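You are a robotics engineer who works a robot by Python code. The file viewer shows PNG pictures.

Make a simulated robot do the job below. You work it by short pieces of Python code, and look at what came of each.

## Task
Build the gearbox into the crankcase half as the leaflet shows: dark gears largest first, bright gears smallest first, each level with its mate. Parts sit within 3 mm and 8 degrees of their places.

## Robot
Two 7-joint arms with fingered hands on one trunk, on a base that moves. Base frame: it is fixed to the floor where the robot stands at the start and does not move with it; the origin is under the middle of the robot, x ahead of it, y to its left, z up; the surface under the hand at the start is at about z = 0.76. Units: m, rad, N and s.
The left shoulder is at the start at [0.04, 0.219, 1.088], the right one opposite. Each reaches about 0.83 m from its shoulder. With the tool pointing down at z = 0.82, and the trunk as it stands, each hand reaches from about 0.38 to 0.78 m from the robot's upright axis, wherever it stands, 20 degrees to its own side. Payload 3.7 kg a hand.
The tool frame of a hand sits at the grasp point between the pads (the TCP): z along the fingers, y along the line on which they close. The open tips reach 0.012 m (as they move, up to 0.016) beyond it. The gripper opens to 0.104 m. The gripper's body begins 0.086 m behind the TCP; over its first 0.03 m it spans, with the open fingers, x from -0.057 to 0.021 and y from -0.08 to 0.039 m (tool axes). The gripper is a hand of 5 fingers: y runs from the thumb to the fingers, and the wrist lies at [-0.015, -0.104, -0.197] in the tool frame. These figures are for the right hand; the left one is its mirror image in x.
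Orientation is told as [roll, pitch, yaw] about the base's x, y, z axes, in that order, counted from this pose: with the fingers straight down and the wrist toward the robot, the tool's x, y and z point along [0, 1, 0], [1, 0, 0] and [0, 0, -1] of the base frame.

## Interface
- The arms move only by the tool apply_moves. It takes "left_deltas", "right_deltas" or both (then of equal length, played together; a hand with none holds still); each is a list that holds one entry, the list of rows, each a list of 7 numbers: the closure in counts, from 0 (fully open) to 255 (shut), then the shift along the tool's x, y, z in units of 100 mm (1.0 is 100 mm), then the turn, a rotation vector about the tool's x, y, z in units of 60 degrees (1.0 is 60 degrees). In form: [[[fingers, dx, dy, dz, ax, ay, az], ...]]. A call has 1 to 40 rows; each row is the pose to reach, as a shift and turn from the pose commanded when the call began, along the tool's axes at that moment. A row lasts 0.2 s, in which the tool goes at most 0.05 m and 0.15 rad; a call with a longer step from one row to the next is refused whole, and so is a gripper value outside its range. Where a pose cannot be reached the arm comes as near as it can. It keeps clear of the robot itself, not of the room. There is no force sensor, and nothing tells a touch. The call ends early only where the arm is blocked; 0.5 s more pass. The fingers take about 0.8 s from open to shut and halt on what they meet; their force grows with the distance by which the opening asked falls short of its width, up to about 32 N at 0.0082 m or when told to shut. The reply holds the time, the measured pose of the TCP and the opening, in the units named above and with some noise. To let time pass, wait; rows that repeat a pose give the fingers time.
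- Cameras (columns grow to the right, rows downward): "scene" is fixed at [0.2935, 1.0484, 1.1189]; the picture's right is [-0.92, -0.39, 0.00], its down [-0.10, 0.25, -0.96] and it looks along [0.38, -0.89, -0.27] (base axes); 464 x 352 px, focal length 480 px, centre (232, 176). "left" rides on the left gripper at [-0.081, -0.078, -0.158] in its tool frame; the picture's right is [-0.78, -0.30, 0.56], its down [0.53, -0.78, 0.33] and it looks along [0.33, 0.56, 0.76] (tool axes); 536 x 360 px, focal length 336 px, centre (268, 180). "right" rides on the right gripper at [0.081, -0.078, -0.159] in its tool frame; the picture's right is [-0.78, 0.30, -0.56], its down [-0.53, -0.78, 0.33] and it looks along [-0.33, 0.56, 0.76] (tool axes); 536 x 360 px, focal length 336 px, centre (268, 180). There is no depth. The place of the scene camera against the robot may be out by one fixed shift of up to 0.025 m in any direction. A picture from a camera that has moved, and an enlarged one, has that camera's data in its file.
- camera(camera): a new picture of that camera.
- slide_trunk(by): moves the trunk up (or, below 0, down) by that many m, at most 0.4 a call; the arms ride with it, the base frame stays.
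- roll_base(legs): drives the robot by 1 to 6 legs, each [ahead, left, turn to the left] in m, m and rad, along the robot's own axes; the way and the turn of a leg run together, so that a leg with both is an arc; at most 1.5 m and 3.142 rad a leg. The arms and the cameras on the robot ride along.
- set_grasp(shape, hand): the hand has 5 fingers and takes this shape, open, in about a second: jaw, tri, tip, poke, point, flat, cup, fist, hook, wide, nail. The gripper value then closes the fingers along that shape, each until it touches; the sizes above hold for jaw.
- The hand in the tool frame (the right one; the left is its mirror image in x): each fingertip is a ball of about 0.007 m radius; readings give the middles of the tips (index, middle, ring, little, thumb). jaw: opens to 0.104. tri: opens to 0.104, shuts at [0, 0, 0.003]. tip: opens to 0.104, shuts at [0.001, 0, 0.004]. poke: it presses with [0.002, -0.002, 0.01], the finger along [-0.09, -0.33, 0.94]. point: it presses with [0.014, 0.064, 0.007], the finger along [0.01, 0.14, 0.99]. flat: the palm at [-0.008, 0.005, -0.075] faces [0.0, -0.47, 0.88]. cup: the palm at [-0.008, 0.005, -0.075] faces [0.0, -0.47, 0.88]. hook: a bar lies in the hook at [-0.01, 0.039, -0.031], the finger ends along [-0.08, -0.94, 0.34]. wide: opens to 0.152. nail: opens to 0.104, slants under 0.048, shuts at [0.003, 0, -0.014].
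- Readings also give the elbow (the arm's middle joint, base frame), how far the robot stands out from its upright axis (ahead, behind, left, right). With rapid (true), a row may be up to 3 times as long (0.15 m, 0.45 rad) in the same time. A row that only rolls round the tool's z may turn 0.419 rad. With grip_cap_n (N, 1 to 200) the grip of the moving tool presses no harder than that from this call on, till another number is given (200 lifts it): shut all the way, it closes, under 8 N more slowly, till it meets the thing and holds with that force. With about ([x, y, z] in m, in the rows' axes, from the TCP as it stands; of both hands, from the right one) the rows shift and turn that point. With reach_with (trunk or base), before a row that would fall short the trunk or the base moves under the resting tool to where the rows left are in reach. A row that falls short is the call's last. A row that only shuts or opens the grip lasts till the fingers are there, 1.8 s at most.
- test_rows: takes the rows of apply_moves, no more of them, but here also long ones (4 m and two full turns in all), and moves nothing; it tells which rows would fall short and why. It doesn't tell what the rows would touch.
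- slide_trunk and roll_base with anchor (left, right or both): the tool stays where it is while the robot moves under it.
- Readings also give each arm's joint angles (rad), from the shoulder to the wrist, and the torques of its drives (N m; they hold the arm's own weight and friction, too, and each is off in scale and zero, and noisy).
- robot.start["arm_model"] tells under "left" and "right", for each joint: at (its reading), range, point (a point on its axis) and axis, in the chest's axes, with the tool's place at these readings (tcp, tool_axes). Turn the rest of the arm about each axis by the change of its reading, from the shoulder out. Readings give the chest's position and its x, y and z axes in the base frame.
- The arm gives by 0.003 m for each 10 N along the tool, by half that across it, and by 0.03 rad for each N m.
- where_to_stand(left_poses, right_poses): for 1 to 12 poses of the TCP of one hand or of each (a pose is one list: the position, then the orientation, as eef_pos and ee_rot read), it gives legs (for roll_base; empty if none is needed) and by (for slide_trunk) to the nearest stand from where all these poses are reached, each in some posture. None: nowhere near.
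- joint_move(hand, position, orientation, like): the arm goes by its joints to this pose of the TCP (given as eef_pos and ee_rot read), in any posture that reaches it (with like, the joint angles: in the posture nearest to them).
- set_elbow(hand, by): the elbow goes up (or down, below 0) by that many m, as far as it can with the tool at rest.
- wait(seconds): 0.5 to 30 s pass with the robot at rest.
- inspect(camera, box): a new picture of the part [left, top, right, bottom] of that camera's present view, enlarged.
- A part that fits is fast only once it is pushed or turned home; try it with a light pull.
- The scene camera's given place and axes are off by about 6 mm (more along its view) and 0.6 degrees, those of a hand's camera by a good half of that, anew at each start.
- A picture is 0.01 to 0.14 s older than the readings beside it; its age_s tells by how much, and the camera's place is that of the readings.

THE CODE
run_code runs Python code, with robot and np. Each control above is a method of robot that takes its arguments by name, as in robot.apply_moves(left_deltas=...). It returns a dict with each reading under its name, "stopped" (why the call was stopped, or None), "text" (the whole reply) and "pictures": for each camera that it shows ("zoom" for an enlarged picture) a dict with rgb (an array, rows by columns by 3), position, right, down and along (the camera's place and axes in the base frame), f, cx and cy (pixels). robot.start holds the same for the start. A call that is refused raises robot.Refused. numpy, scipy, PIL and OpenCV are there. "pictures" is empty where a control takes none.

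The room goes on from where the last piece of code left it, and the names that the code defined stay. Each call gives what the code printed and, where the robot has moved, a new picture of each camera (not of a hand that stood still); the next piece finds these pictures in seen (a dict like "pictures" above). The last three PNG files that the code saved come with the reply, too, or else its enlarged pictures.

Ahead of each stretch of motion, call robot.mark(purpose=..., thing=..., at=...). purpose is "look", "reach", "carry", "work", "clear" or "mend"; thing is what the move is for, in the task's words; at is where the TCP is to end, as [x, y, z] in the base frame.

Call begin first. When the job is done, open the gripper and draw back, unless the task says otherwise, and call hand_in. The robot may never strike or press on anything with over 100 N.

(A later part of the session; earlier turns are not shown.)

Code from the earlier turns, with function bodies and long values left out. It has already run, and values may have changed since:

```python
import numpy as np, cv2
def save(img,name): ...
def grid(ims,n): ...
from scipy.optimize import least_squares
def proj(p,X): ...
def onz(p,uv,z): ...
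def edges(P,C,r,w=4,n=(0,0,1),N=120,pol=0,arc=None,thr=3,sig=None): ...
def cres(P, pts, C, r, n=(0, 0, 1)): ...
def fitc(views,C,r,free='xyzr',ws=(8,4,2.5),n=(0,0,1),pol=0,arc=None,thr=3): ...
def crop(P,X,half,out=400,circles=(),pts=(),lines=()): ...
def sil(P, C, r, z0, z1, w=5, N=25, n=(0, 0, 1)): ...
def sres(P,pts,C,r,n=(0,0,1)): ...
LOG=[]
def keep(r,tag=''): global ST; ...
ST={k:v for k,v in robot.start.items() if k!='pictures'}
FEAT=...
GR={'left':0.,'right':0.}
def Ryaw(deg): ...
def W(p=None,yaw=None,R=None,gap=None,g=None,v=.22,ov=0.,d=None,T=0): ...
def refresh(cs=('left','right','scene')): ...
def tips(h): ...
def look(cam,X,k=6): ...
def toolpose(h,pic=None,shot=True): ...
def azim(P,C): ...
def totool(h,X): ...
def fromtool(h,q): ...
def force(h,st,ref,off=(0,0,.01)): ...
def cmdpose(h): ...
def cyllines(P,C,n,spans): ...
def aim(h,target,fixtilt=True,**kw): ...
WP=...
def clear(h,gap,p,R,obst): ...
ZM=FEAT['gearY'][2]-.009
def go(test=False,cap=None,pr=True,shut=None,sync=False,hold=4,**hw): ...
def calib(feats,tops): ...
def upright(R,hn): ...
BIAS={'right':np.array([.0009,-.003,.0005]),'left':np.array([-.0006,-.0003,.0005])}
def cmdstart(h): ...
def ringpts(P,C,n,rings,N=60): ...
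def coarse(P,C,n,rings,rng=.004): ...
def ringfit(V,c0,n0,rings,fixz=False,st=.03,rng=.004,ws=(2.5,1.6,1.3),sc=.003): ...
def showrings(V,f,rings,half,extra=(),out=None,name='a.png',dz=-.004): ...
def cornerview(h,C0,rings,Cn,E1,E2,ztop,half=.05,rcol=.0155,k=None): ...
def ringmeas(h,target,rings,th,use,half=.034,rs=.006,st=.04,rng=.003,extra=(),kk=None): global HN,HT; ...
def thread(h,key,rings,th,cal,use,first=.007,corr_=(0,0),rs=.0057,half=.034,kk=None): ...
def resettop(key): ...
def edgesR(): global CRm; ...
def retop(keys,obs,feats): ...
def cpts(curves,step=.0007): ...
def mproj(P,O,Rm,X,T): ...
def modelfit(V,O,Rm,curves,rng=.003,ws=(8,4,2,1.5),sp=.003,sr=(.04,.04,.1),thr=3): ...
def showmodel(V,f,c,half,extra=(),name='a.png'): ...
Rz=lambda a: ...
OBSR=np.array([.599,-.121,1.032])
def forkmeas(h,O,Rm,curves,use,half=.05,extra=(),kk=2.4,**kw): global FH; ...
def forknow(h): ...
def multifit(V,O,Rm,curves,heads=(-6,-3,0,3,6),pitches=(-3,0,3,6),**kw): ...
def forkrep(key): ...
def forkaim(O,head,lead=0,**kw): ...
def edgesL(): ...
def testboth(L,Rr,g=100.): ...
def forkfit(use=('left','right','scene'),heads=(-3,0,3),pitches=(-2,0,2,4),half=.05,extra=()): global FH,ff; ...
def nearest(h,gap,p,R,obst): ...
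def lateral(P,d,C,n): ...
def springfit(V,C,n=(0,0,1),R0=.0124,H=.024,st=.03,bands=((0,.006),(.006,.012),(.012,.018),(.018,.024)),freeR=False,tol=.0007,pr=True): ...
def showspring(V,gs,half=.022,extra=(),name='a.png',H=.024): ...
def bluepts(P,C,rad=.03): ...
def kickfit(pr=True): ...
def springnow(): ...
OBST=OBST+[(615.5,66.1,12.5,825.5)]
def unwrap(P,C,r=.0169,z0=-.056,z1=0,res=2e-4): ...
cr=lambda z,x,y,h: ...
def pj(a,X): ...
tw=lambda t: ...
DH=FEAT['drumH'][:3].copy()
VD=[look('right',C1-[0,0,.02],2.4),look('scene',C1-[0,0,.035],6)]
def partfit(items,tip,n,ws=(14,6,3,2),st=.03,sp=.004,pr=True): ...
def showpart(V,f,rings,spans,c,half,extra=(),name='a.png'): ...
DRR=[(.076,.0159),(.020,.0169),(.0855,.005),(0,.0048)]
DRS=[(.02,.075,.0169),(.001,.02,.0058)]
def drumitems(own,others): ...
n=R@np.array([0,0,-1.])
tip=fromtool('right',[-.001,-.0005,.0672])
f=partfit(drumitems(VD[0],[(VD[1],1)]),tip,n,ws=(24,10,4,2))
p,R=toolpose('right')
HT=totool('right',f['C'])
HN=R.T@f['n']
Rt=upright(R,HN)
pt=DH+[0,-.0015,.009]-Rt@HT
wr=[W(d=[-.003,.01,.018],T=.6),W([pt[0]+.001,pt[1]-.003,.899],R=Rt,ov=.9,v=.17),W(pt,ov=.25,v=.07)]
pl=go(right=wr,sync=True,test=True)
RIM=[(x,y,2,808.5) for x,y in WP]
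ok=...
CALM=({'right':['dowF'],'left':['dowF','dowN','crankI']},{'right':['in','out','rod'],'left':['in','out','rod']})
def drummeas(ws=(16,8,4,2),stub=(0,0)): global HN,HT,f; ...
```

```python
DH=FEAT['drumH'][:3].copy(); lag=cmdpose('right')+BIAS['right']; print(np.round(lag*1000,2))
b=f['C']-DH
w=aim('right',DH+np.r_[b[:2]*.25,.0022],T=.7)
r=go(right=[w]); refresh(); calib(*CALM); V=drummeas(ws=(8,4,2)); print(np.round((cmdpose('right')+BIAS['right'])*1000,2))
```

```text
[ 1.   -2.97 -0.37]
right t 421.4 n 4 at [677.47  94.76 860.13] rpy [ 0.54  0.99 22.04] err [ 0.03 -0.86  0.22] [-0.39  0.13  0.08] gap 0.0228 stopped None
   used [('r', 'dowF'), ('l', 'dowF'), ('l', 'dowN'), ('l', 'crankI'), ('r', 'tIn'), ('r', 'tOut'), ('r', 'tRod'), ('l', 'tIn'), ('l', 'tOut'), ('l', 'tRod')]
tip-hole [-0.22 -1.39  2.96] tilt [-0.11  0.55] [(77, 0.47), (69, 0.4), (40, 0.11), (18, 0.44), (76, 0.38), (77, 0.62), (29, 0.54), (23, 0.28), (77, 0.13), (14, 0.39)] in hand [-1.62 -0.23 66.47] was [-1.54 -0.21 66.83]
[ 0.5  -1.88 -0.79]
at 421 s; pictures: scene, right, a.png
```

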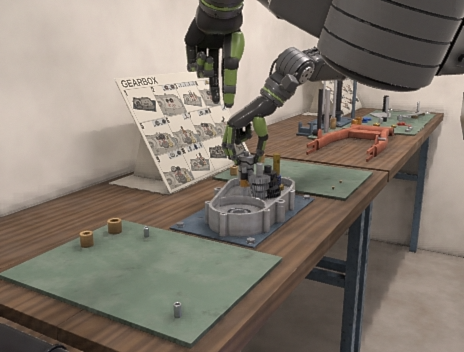

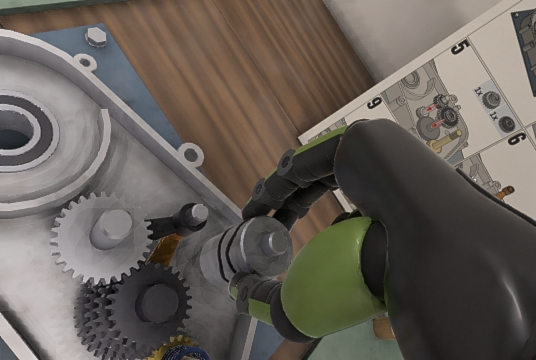

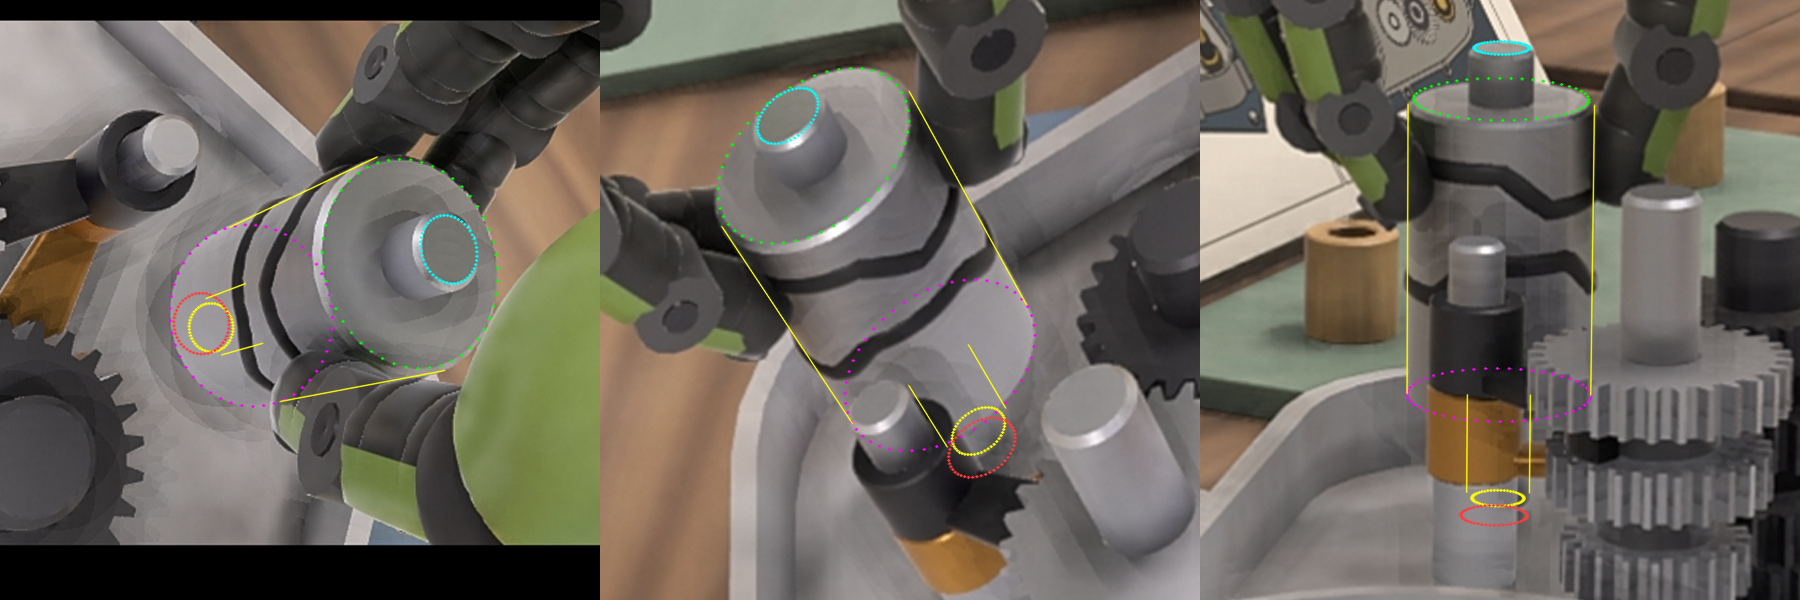

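```python
ref=dict(ST)
r=go(right=[W(d=[.0002,.0012,-.0012],T=.4),W(d=[0,0,-.0026],T=.4,ov=.2)]); refresh(); calib(*CALM); V=drummeas(ws=(8,4,2)); print(np.round((cmdpose('right')+BIAS['right'])*1000,2),force('right',ST,ref)[0])
```

```text
right t 422.4 n 4 at [677.84  96.71 857.84] rpy [ 0.66  0.79 22.  ] err [-0.21  0.88  1.33] [ 0.19 -0.14 -0.05] gap 0.0228 stopped None
   used [('r', 'dowF'), ('l', 'dowF'), ('l', 'dowN'), ('l', 'crankI'), ('r', 'tIn'), ('r', 'tOut'), ('r', 'tRod'), ('l', 'tIn'), ('l', 'tOut'), ('l', 'tRod')]
tip-hole [ 0.53  0.93 -0.5 ] tilt [-0.07  0.35] [(77, 0.46), (70, 0.29), (40, 0.2), (19, 0.49), (75, 0.75), (76, 0.31), (29, 0.63), (24, 0.44), (75, 0.11), (14, 0.37)] in hand [-1.74 -0.2  66.94] was [-1.62 -0.23 66.47]
[ 0.04 -2.8  -1.79] [-0.6 -0.5  1.4]
at 422 s; pictures: scene, right, a.png
```

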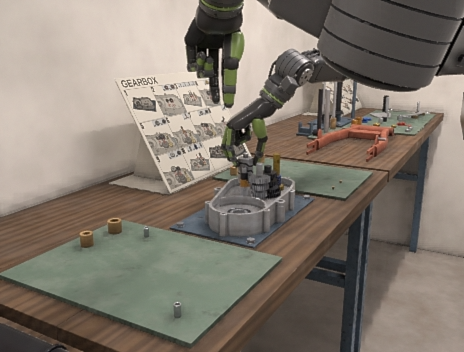

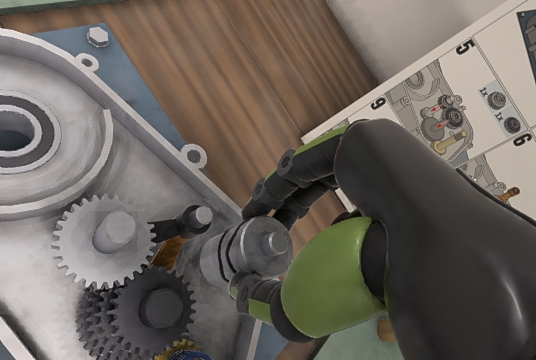

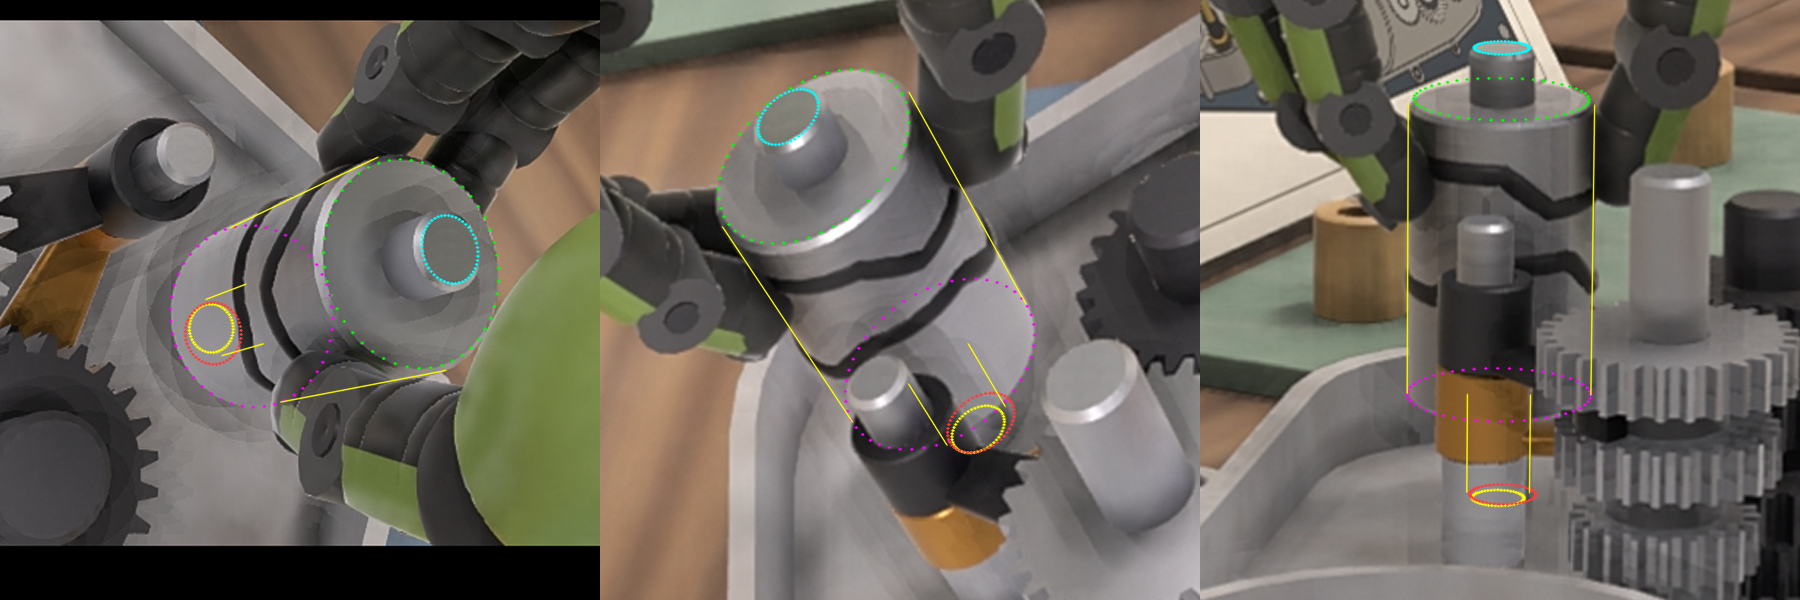

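```python
ref=dict(ST)
r=go(right=[W(d=[-.0004,-.0007,0],T=.4),W(d=[0,0,-.006],T=.6,ov=.8)]); refresh(); calib(*CALM); V=drummeas(ws=(16,8,4,2)); print(np.round((cmdpose('right')+BIAS['right'])*1000,2),force('right',ST,ref)[0])
```

```text
right t 423.5 n 4 at [678.46  95.2  849.92] rpy [ 0.63  0.83 22.  ] err [ 0.48 -0.94 -1.41] [-0.04  0.03 -0.01] gap 0.0222 stopped None
   used [('r', 'dowF'), ('l', 'dowN'), ('l', 'crankI'), ('r', 'tIn'), ('r', 'tOut'), ('r', 'tRod'), ('l', 'tIn'), ('l', 'tOut'), ('l', 'tRod')]
tip-hole [ 0.43  0.22 -7.11] tilt [-0.24  0.26] [(71, 0.48), (75, 0.32), (40, 0.16), (18, 0.42), (73, 0.48), (74, 0.51), (31, 0.48), (31, 0.35), (73, 0.15), (14, 0.27)] in hand [-1.06 -0.48 66.17] was [-1.74 -0.2  66.94]
[-0.55 -2.77 -0.37] [ 0.1  0.5 -0.9]
at 424 s; pictures: scene, right, a.png
```

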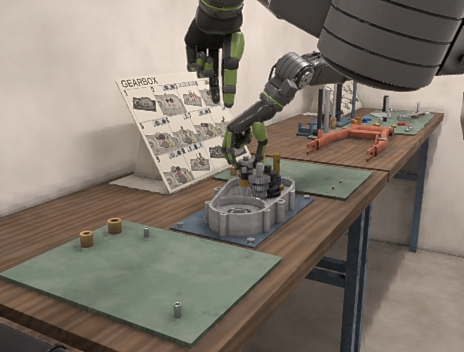

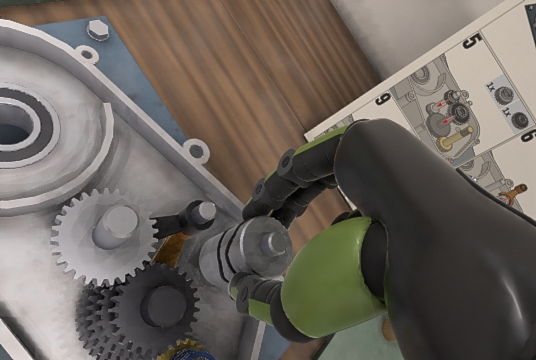

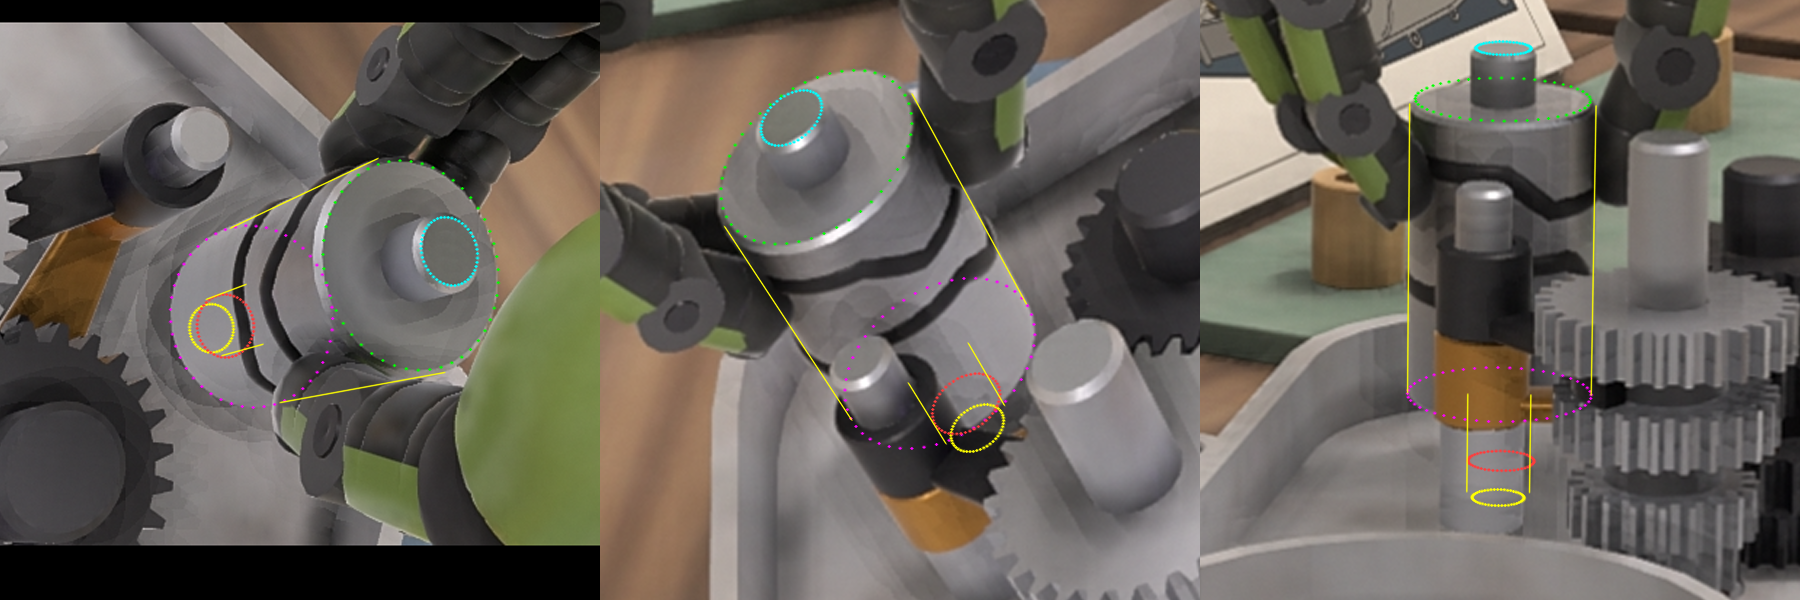

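```python
ref=dict(ST)
r=go(right=[W(d=[-.0002,0,-.0132],T=1.0)]); refresh(); calib(*CALM); V=drummeas(ws=(16,8,4,2)); print(np.round((cmdpose('right')+BIAS['right'])*1000,2),force('right',ST,ref)[0])
```

```text
right t 424.7 n 5 at [678.14  95.22 838.3 ] rpy [ 0.58  0.9  22.  ] err [-0.46 -0.43  1.56] [-0.07  0.05 -0.  ] gap 0.0222 stopped None
   used [('r', 'dowF'), ('l', 'dowN'), ('l', 'crankI'), ('r', 'tIn'), ('r', 'tOut'), ('r', 'tRod'), ('l', 'tIn'), ('l', 'tOut'), ('l', 'tRod')]
tip-hole [  0.02  -0.19 -19.29] tilt [-0.32  0.48] [(78, 0.39), (71, 0.37), (32, 0.19), (17, 0.57), (74, 0.63), (68, 0.48), (28, 0.11), (32, 0.39), (74, 0.15), (11, 0.13)] in hand [-1.44 -0.35 66.32] was [-1.06 -0.48 66.17]
[-0.55 -2.77 -1.36] [ 0.2  0.7 -2.2]
at 425 s; pictures: scene, right, a.png
```

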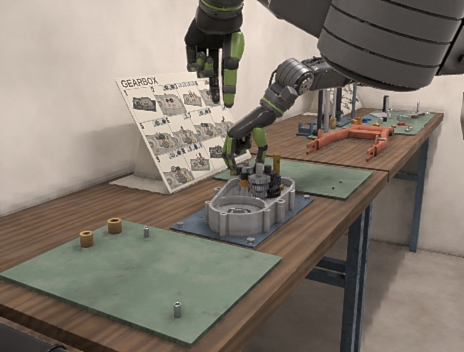

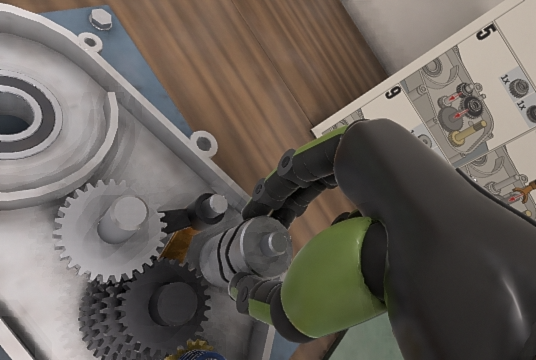

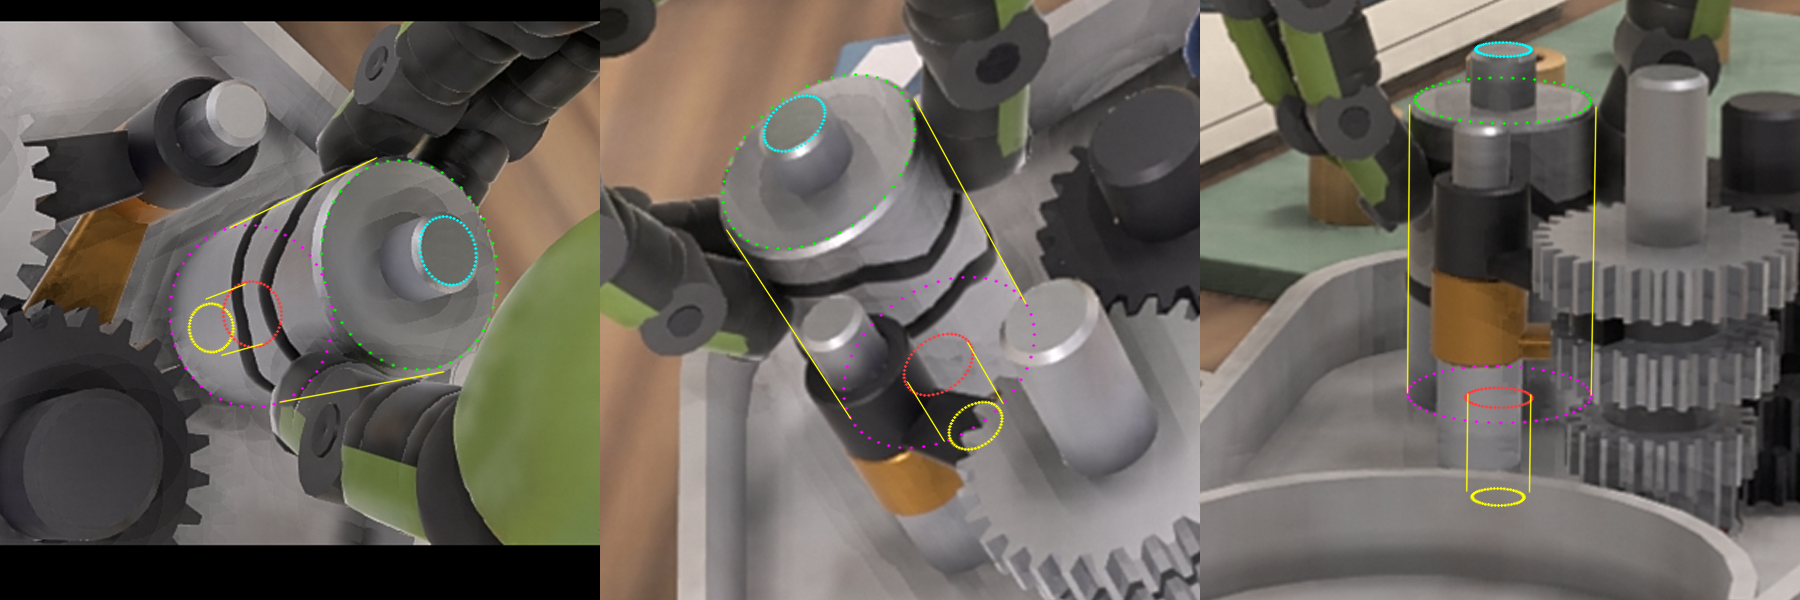

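```python
last=None
for tag,r_ in LOG:
    for h in ('left','right'):
        if h+'_fingertips' in r_ and r_[h+'_finger_gap']<.009 and r_['time_s']<250:
            print(h,tag,r_['time_s'],r_[h+'_finger_gap'],r_.get(h+'_shape'),(np.array(r_[h+'_fingertips'])[[0,1,4]]*1000).round(1).tolist())
DW1=np.r_[FEAT['dowel1'][:2],ZM]; DW2=np.array([.582,.571,ZM])
Vd=[look('left',DW1+[0,0,.009],6),look('scene',DW1+[0,0,.009],6),look('scene',DW2+[0,0,.009],6)]
ims=[crop(P,c_+[0,0,.009],.016,480,[(c_+[0,0,.018],.00485),(c_,.00485)]) for P,c_ in zip(Vd,(DW1,DW1,DW2))]
for k in ('dowF','dowN'):
    for cam in ('left','right','scene'):
        c_=FEAT[k][:3]; ims.append(crop(look(cam,c_,6),c_,.014,480,[(c_,.0051),(c_-[0,0,.009],.0051)]))
save(grid(ims,3),'a.png')
```

```text
left move 18.5 0.0043 tri [[-8.8, 9.7, 3.8], [8.4, 10.2, 4.6], [-0.9, -6.4, 2.7]]
left move 20.0 0.0075 tri [[-8.8, 9.7, 3.8], [8.6, 11.1, 4.1], [-1.0, -10.4, 3.1]]
left move 21.8 0.0076 tri [[-8.8, 9.7, 3.8], [8.6, 11.1, 4.1], [-0.2, -6.5, 1.0]]
left move 25.7 0.0078 tri [[-9.5, 10.7, 4.1], [8.6, 11.1, 4.1], [0.2, -13.6, 3.4]]
left grip 51.7 0.0085 tri [[-8.4, 8.5, 4.1], [8.5, 12.2, 4.5], [-0.1, -14.7, 3.1]]
left move 53.6 0.0087 tri [[-8.2, 8.3, 3.3], [8.5, 12.2, 4.5], [0.2, -13.4, 3.5]]
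left grip 69.5 0.0069 tri [[-9.3, 8.5, 3.5], [8.6, 11.2, 4.3], [0.5, -15.0, 3.1]]
left move 75.3 0.0059 tri [[-9.6, 7.4, 3.6], [8.4, 10.2, 3.9], [-0.1, -10.6, 3.1]]
left move 76.3 0.0056 tri [[-9.0, 7.8, 4.3], [8.4, 10.2, 3.9], [-0.1, -10.6, 3.1]]
left move 78.0 0.0056 tri [[-9.0, 7.8, 4.3], [8.4, 10.2, 3.9], [-0.1, -10.6, 3.1]]
left move 79.3 0.0056 tri [[-9.0, 7.8, 4.3], [8.4, 10.2, 3.9], [-0.1, -10.6, 3.1]]
right grip 87.1 0.0017 tri [[8.9, 10.0, 4.1], [-9.2, 1.0, 3.6], [-0.1, -6.4, 2.1]]
right move 91.4 0.0001 tri [[8.9, 10.0, 4.1], [-9.0, 0.5, 4.1], [1.4, -6.7, 2.6]]
right move 92.7 0.0001 tri [[8.9, 10.0, 4.1], [-9.0, 0.5, 4.1], [1.4, -6.7, 2.6]]
right move 94.3 0.0001 tri [[8.9, 10.0, 4.1], [-9.0, 0.1, 2.7], [1.4, -6.7, 2.6]]
right move 95.6 0.0001 tri [[8.9, 10.0, 4.1], [-9.0, 0.1, 2.7], [1.4, -6.7, 2.6]]
right grip 103.9 0.0076 tri [[8.7, 10.1, 3.8], [-8.5, 4.5, 3.6], [0.3, -14.7, 2.2]]
right move 108.7 0.0063 tri [[7.9, 10.2, 3.3], [-8.0, 6.7, 4.5], [0.3, -14.7, 2.2]]
right move 110.1 0.0063 tri [[7.9, 10.2, 3.3], [-8.0, 6.7, 4.5], [0.3, -14.7, 2.2]]
right move 111.7 0.0063 tri [[7.9, 10.2, 3.3], [-8.0, 6.7, 4.5], [0.3, -14.7, 2.2]]
right move 113.2 0.0058 tri [[8.8, 8.3, 4.2], [-9.1, 5.6, 4.0], [1.2, -13.8, 2.6]]
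left move 125.8 0.0001 tri [[-8.5, 3.3, 4.0], [9.4, 3.9, 2.8], [-0.2, -5.1, 2.2]]
left move 138.2 0.0001 tri [[-9.8, 3.1, 3.5], [8.9, 3.1, 3.2], [0.0, -6.9, 1.3]]
right move 180.4 0.0 tri [[9.3, 2.9, 4.6], [-9.0, 2.7, 3.8], [0.2, -5.1, 3.7]]
at 425 s; pictures: a.png
```

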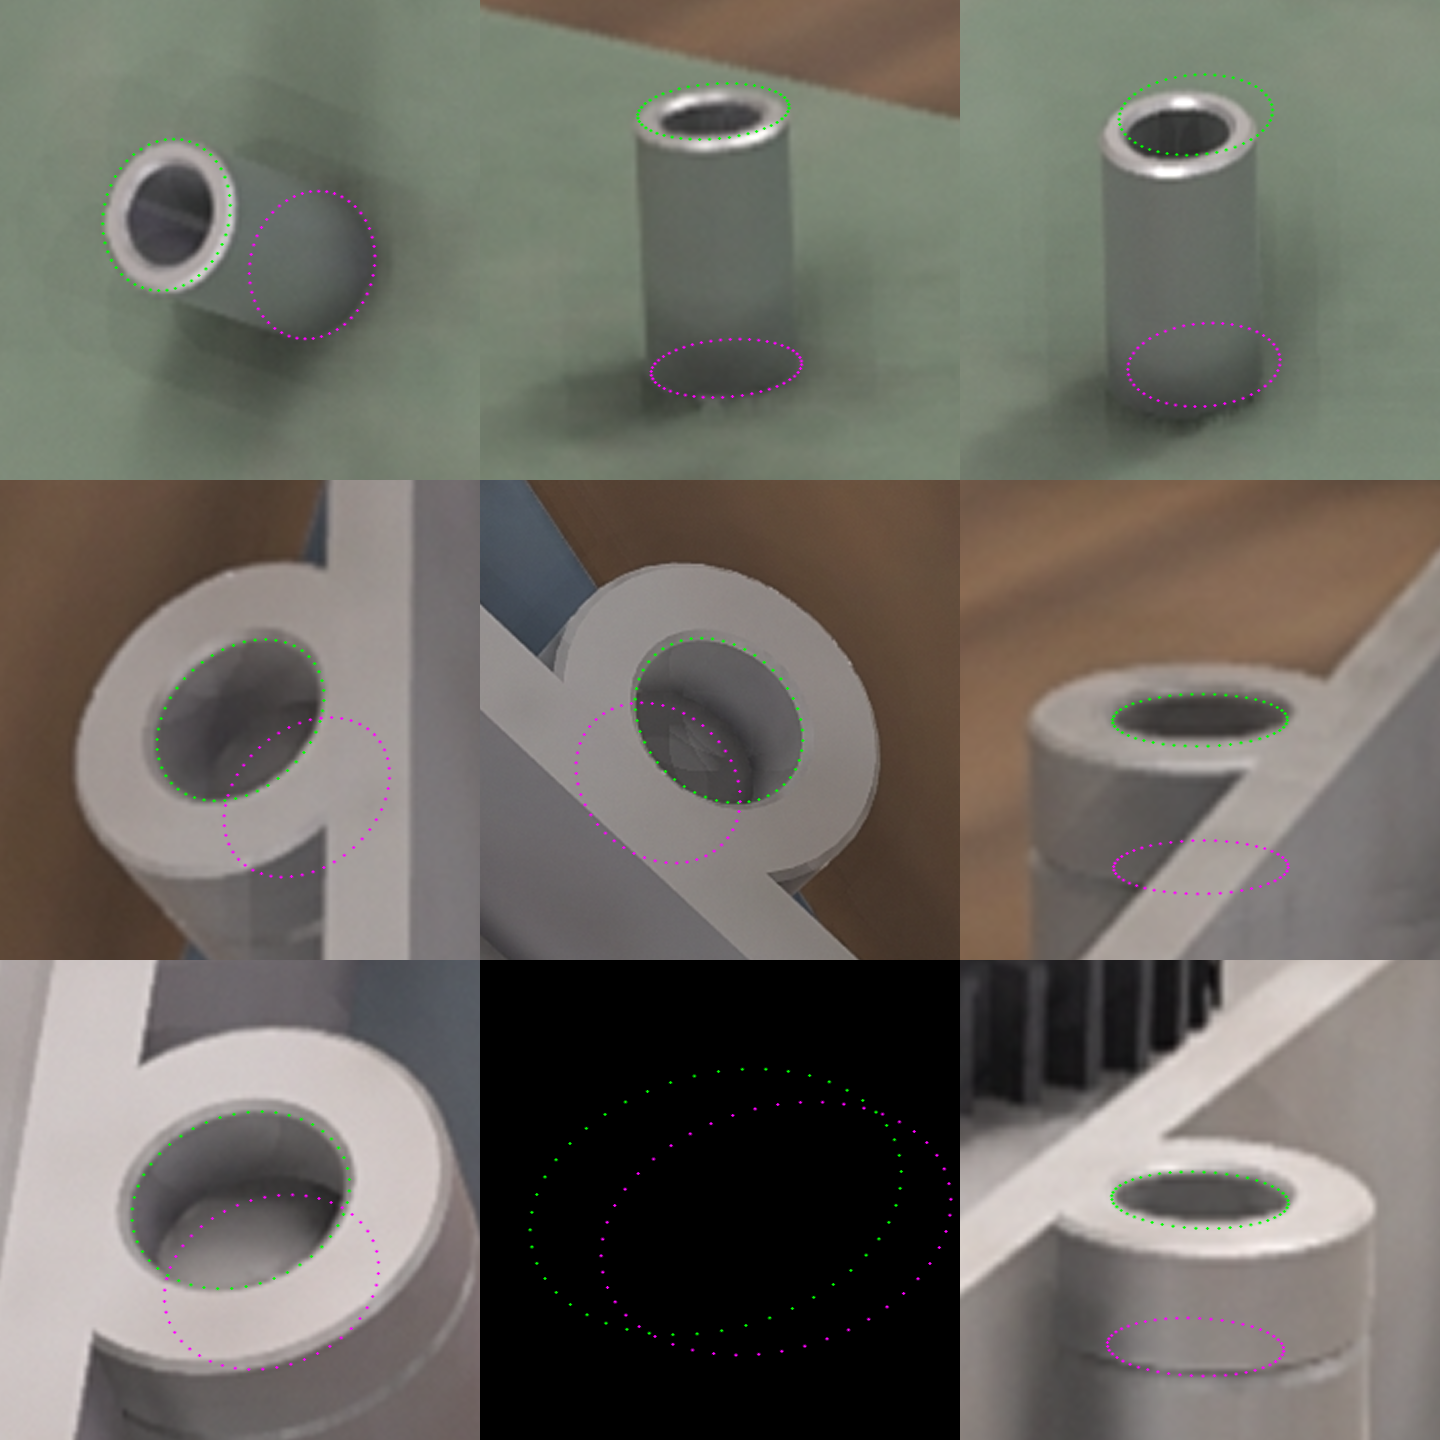

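```python
p,R=toolpose('right')
robot.mark(purpose='clear',thing='shift drum',at=[float(x) for x in p+[0,0,.055]])
print([nearest('right',g_,p*1000,R,OBST) for g_ in (30,42)])
r=go(right=[W(gap=.042,T=.7),W(d=[0,-.001,.055],v=.14)])
refresh(); calib(*CALM)
c=np.r_[DH[:2],DH[2]-.020]; n=np.array([0,0,1.]); mid=c+[0,0,.05]
V=[look('right',mid,3),look('left',mid,4),look('scene',mid,6)]
f=partfit([(V[0],'ring',.076,.0159,None),(V[0],'ring',.0855,.005,None),(V[0],'ring',.020,.0169,'near'),(V[1],'ring',.076,.0159,None),(V[1],'ring',.0855,.005,None),(V[1],'sil',.022,.04,.0169),(V[2],'sil',.06,.075,.0169),(V[2],'ring',.0855,.005,None)],c,n,ws=(10,4,2))
print('drum tip-hole',np.round((f['C']-DH)*1000,2),np.round(f['tilt'],2),f['med']); showpart(V,f,DRR[:3],DRS[:1],mid,.05)
OBST=OBST+[(677.2,94.6,17,847.5),(677.2,94.6,6,857)]
robot.mark(purpose='reach',thing='dowel',at=[float(DW1[0]),float(DW1[1]),.787])
r=keep(robot.set_grasp(shape='tip',hand='left'),'shape'); GR['left']=0.; refresh()
print(ST['left_shape'],ST['left_finger_gap'],(np.array(ST['left_fingertips'])*1000).round(1).tolist())
```

```text
[(12.7, [-0.0, -25.0, -7.0], (620.9, 110.6, 20.5, 842.5)), (10.1, [-0.0, -30.0, -7.0], (620.9, 110.6, 20.5, 842.5))]
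right t 427.2 n 7 at [676.73  92.55 892.68] rpy [ 0.61  0.95 21.95] err [-1.45 -2.07 -0.23] [ 0.    0.06 -0.06] gap 0.0413 stopped None
   used [('r', 'dowF'), ('l', 'dowN'), ('l', 'crankI'), ('r', 'tIn'), ('r', 'tOut'), ('r', 'tRod'), ('l', 'tIn'), ('l', 'tOut'), ('l', 'tRod')]
drum tip-hole [ -0.11  -0.09 -19.33] [-0.15  0.3 ] [(77, 0.5), (71, 0.21), (34, 0.45), (75, 0.56), (68, 0.46), (26, 0.26), (18, 0.13), (67, 0.12)]
tip 0.097 [[-0.5, 58.0, 2.4], [8.1, -3.8, -42.9], [25.1, -7.1, -55.7], [35.4, -7.7, -61.4], [0.0, -59.1, 2.3]]
at 430 s; pictures: scene, right, left, a.png
```

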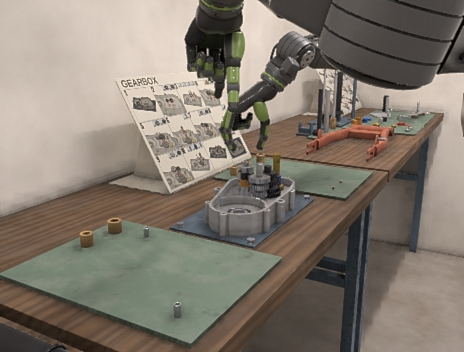

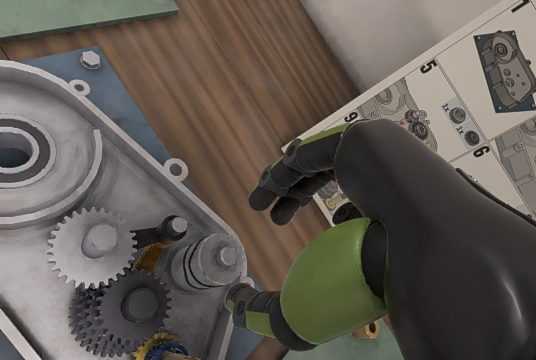

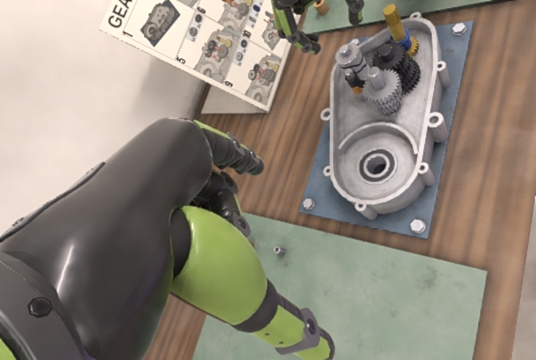

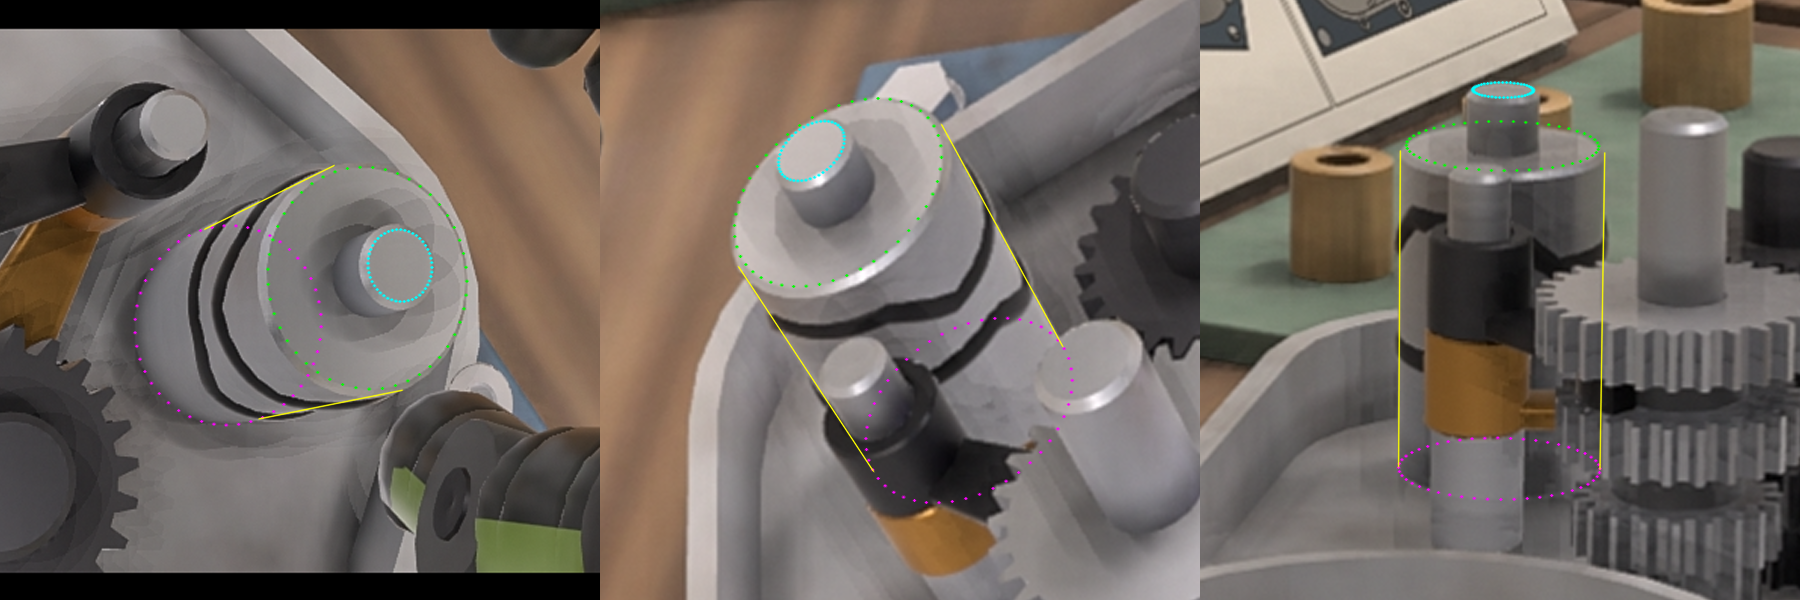

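```python
for k in ('dowF','dowN'):
    print(k,[(y,nearest('left',24,FEAT[k][:3]*1000+[0,0,9],Ryaw(y),OBST)[0]) for y in (-45,-30,-15,0,15)])
pw=np.r_[DW1[:2],.7872]
wl=[W([pw[0]-.004,pw[1],.845],yaw=-15,gap=.028,v=.28),W(pw,ov=.4,v=.11)]
wr=[W(d=[-.005,-.02,.03]),W(OBSR,yaw=52,ov=.8)]
go(left=wl,right=wr,sync=True,test=True)
r=go(left=wl,right=wr,sync=True)
refresh()
print((np.array(ST['left_fingertips'])[[0,1,4]]*1000).round(1).tolist())
DWR=[(.0178,.00335),(.0173,.00485),(.0005,.00485)]; DWS=[(.0005,.0173,.00485)]
def dowelmat(DW):
    Pl=look('left',DW+[0,0,.012],6); g=fitc([Pl],np.r_[DW[:2],ZM+.0175],.0032,free='xyr',ws=(30,10,3)); c=np.r_[g['C'][:2],ZM]
    print('dowel',np.round(c*1000,2),round(g['r']*1000,2),g['med'],'in hand',np.round(totool('left',c)*1000,2))
    T=tips('left')[[0,4]]; V=[look('left',c+[0,0,.01],4),look('scene',c+[0,0,.01],6)]
    save(grid([crop(P,c+[0,0,.012],.028,800,[(g['C'],g['r']),(c+[0,0,.0173],.00485),(c,.00485)]+[(t,.007,t-P['position']) for t in T]) for P in V],2),'a.png'); return c
c=dowelmat(DW1)
```

```text
dowF [(-45, 38.6), (-30, 32.5), (-15, 25.7), (0, 19.3), (15, 14.1)]
dowN [(-45, -0.6), (-30, 1.9), (-15, 4.3), (0, 7.2), (15, 13.4)]
11 rows every row is in reach
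left t 436.0 n 11 at [764.62 364.96 785.5 ] rpy [  0.26  -0.15 -15.4 ] err [ 0.86 -0.19 -1.7 ] [ 0.21 -0.21 -0.4 ] gap 0.0272 stopped None
right t 436.0 n 11 at [ 597.4  -120.83 1031.09] rpy [ 0.31 -0.22 51.73] err [-1.6   0.17 -0.91] [ 0.37  0.11 -0.27] gap 0.0413 stopped None
[[0.4, 20.5, 3.3], [9.3, -2.9, -47.4], [-0.3, -22.0, 2.5]]
dowel [762.69 366.45 769.13] 4.11 1.113297495026411 in hand [ 0.85 -2.3  16.37]
at 436 s; pictures: scene, right, left, a.png
```

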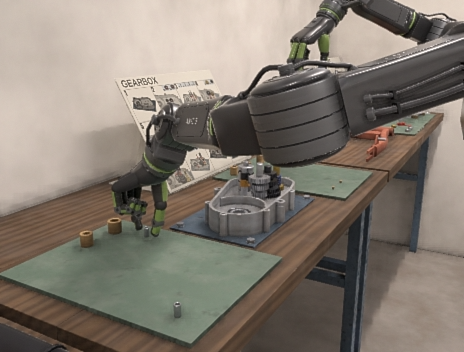

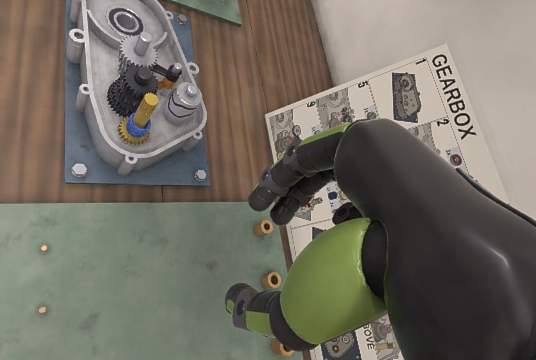

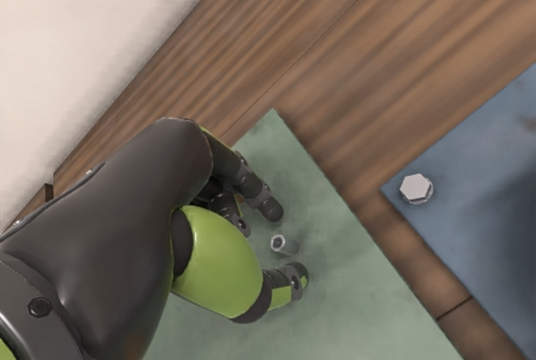

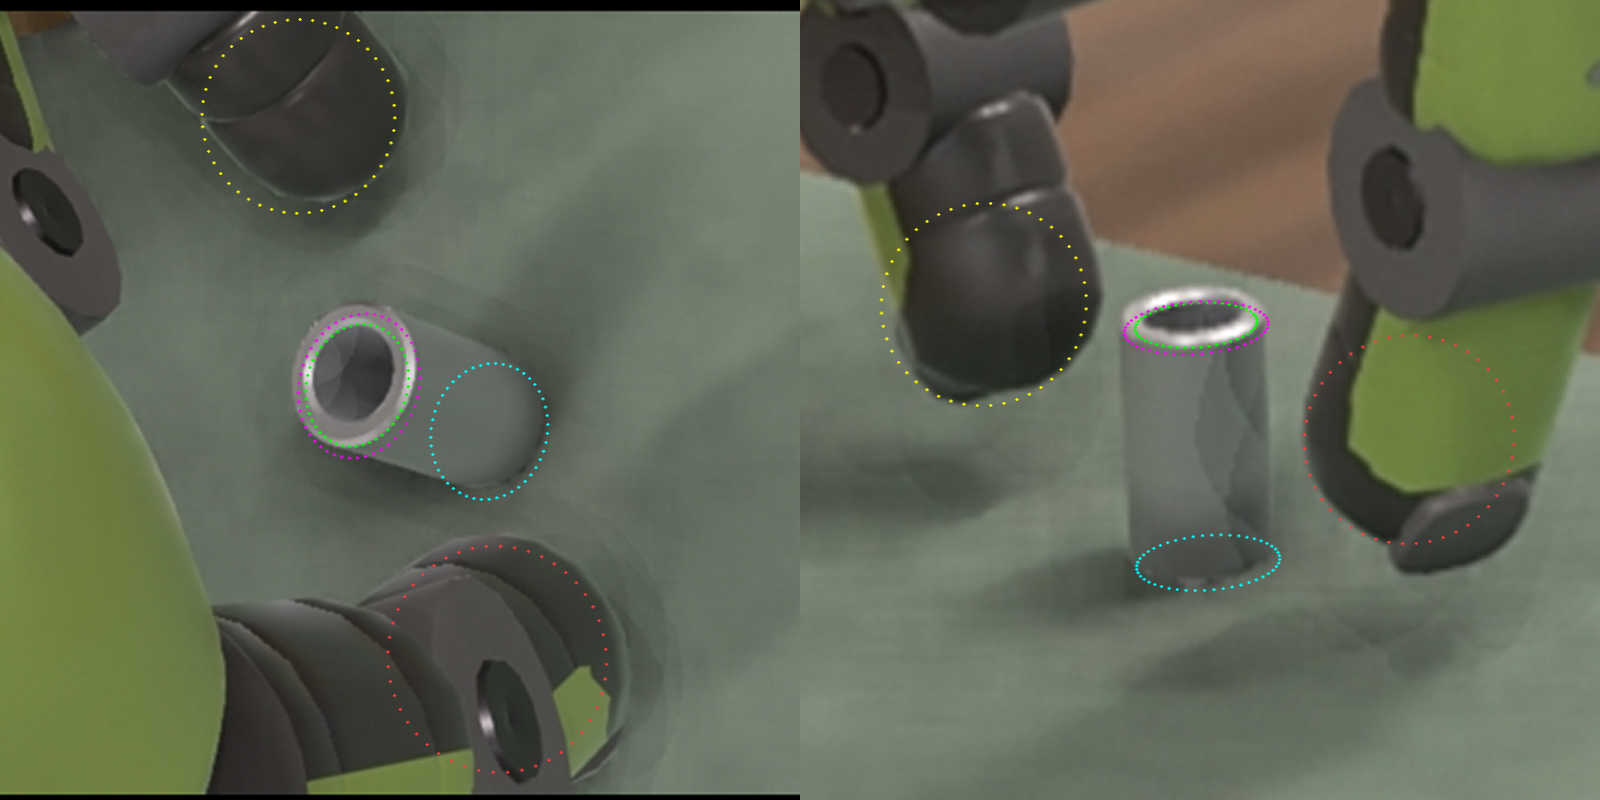

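```python
Pl=look('left',c+[0,0,.009],6); Ps=look('scene',c+[0,0,.009],6)
c0=c+[.0005,-.0002,0]
f=partfit([(Pl,'ring',.0175,.00485,'far'),(Pl,'ring',.0005,.00485,'near'),(Pl,'sil',.002,.016,.00485),(Pl,'ring',.0175,.0032,'far')],c0,(0,0,1),ws=(8,4,2),st=.002,sp=.002)
print(np.round(f['C']*1000,2),f['tilt'],f['med'])
cc=onz(Pl,proj(Pl,f['C']),ZM); print(np.round(cc*1000,2),'in hand',np.round(totool('left',cc)*1000,2))
showpart([Pl,Ps],dict(C=cc,n=np.array([0,0,1.])),[(.0175,.0032),(.0175,.00485),(.0005,.00485)],DWS,cc+[0,0,.009],.014,name='b.png')
p,R=toolpose('left'); q=totool('left',cc); d=R@np.array([q[0],q[1]+.0007,0])*.8; d[2]=.0008
r=go(left=[W(d=d,T=.4)],shut='left',cap=4,hold=4)
refresh(); print((np.array(ST['left_fingertips'])[[0,1,4]]*1000).round(1).tolist())
V=[look('left',cc+[0,0,.01],5),look('scene',cc+[0,0,.01],6)]
showpart(V,dict(C=cc,n=np.array([0,0,1.])),[(.0175,.0032),(.0175,.00485),(.0005,.00485)],DWS,cc+[0,0,.011],.022)
```

```text
[762.45 365.53 771.02] [-0.0816  0.0293] [(37, 0.23), (36, 0.18), (27, 0.4), (40, 0.11)]
[763.48 366.13 769.13] in hand [ 0.76 -1.46 16.37]
left t 438.6 n 2 at [764.77 366.24 786.79] rpy [  0.34  -0.06 -15.33] err [0.57 0.54 0.49] [0.1  0.07 0.07] gap 0.005 stopped None
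[[-0.8, 8.1, 3.6], [8.6, -2.8, -54.5], [0.3, -13.3, 2.7]]
at 439 s; pictures: scene, left, b.png, a.png
```

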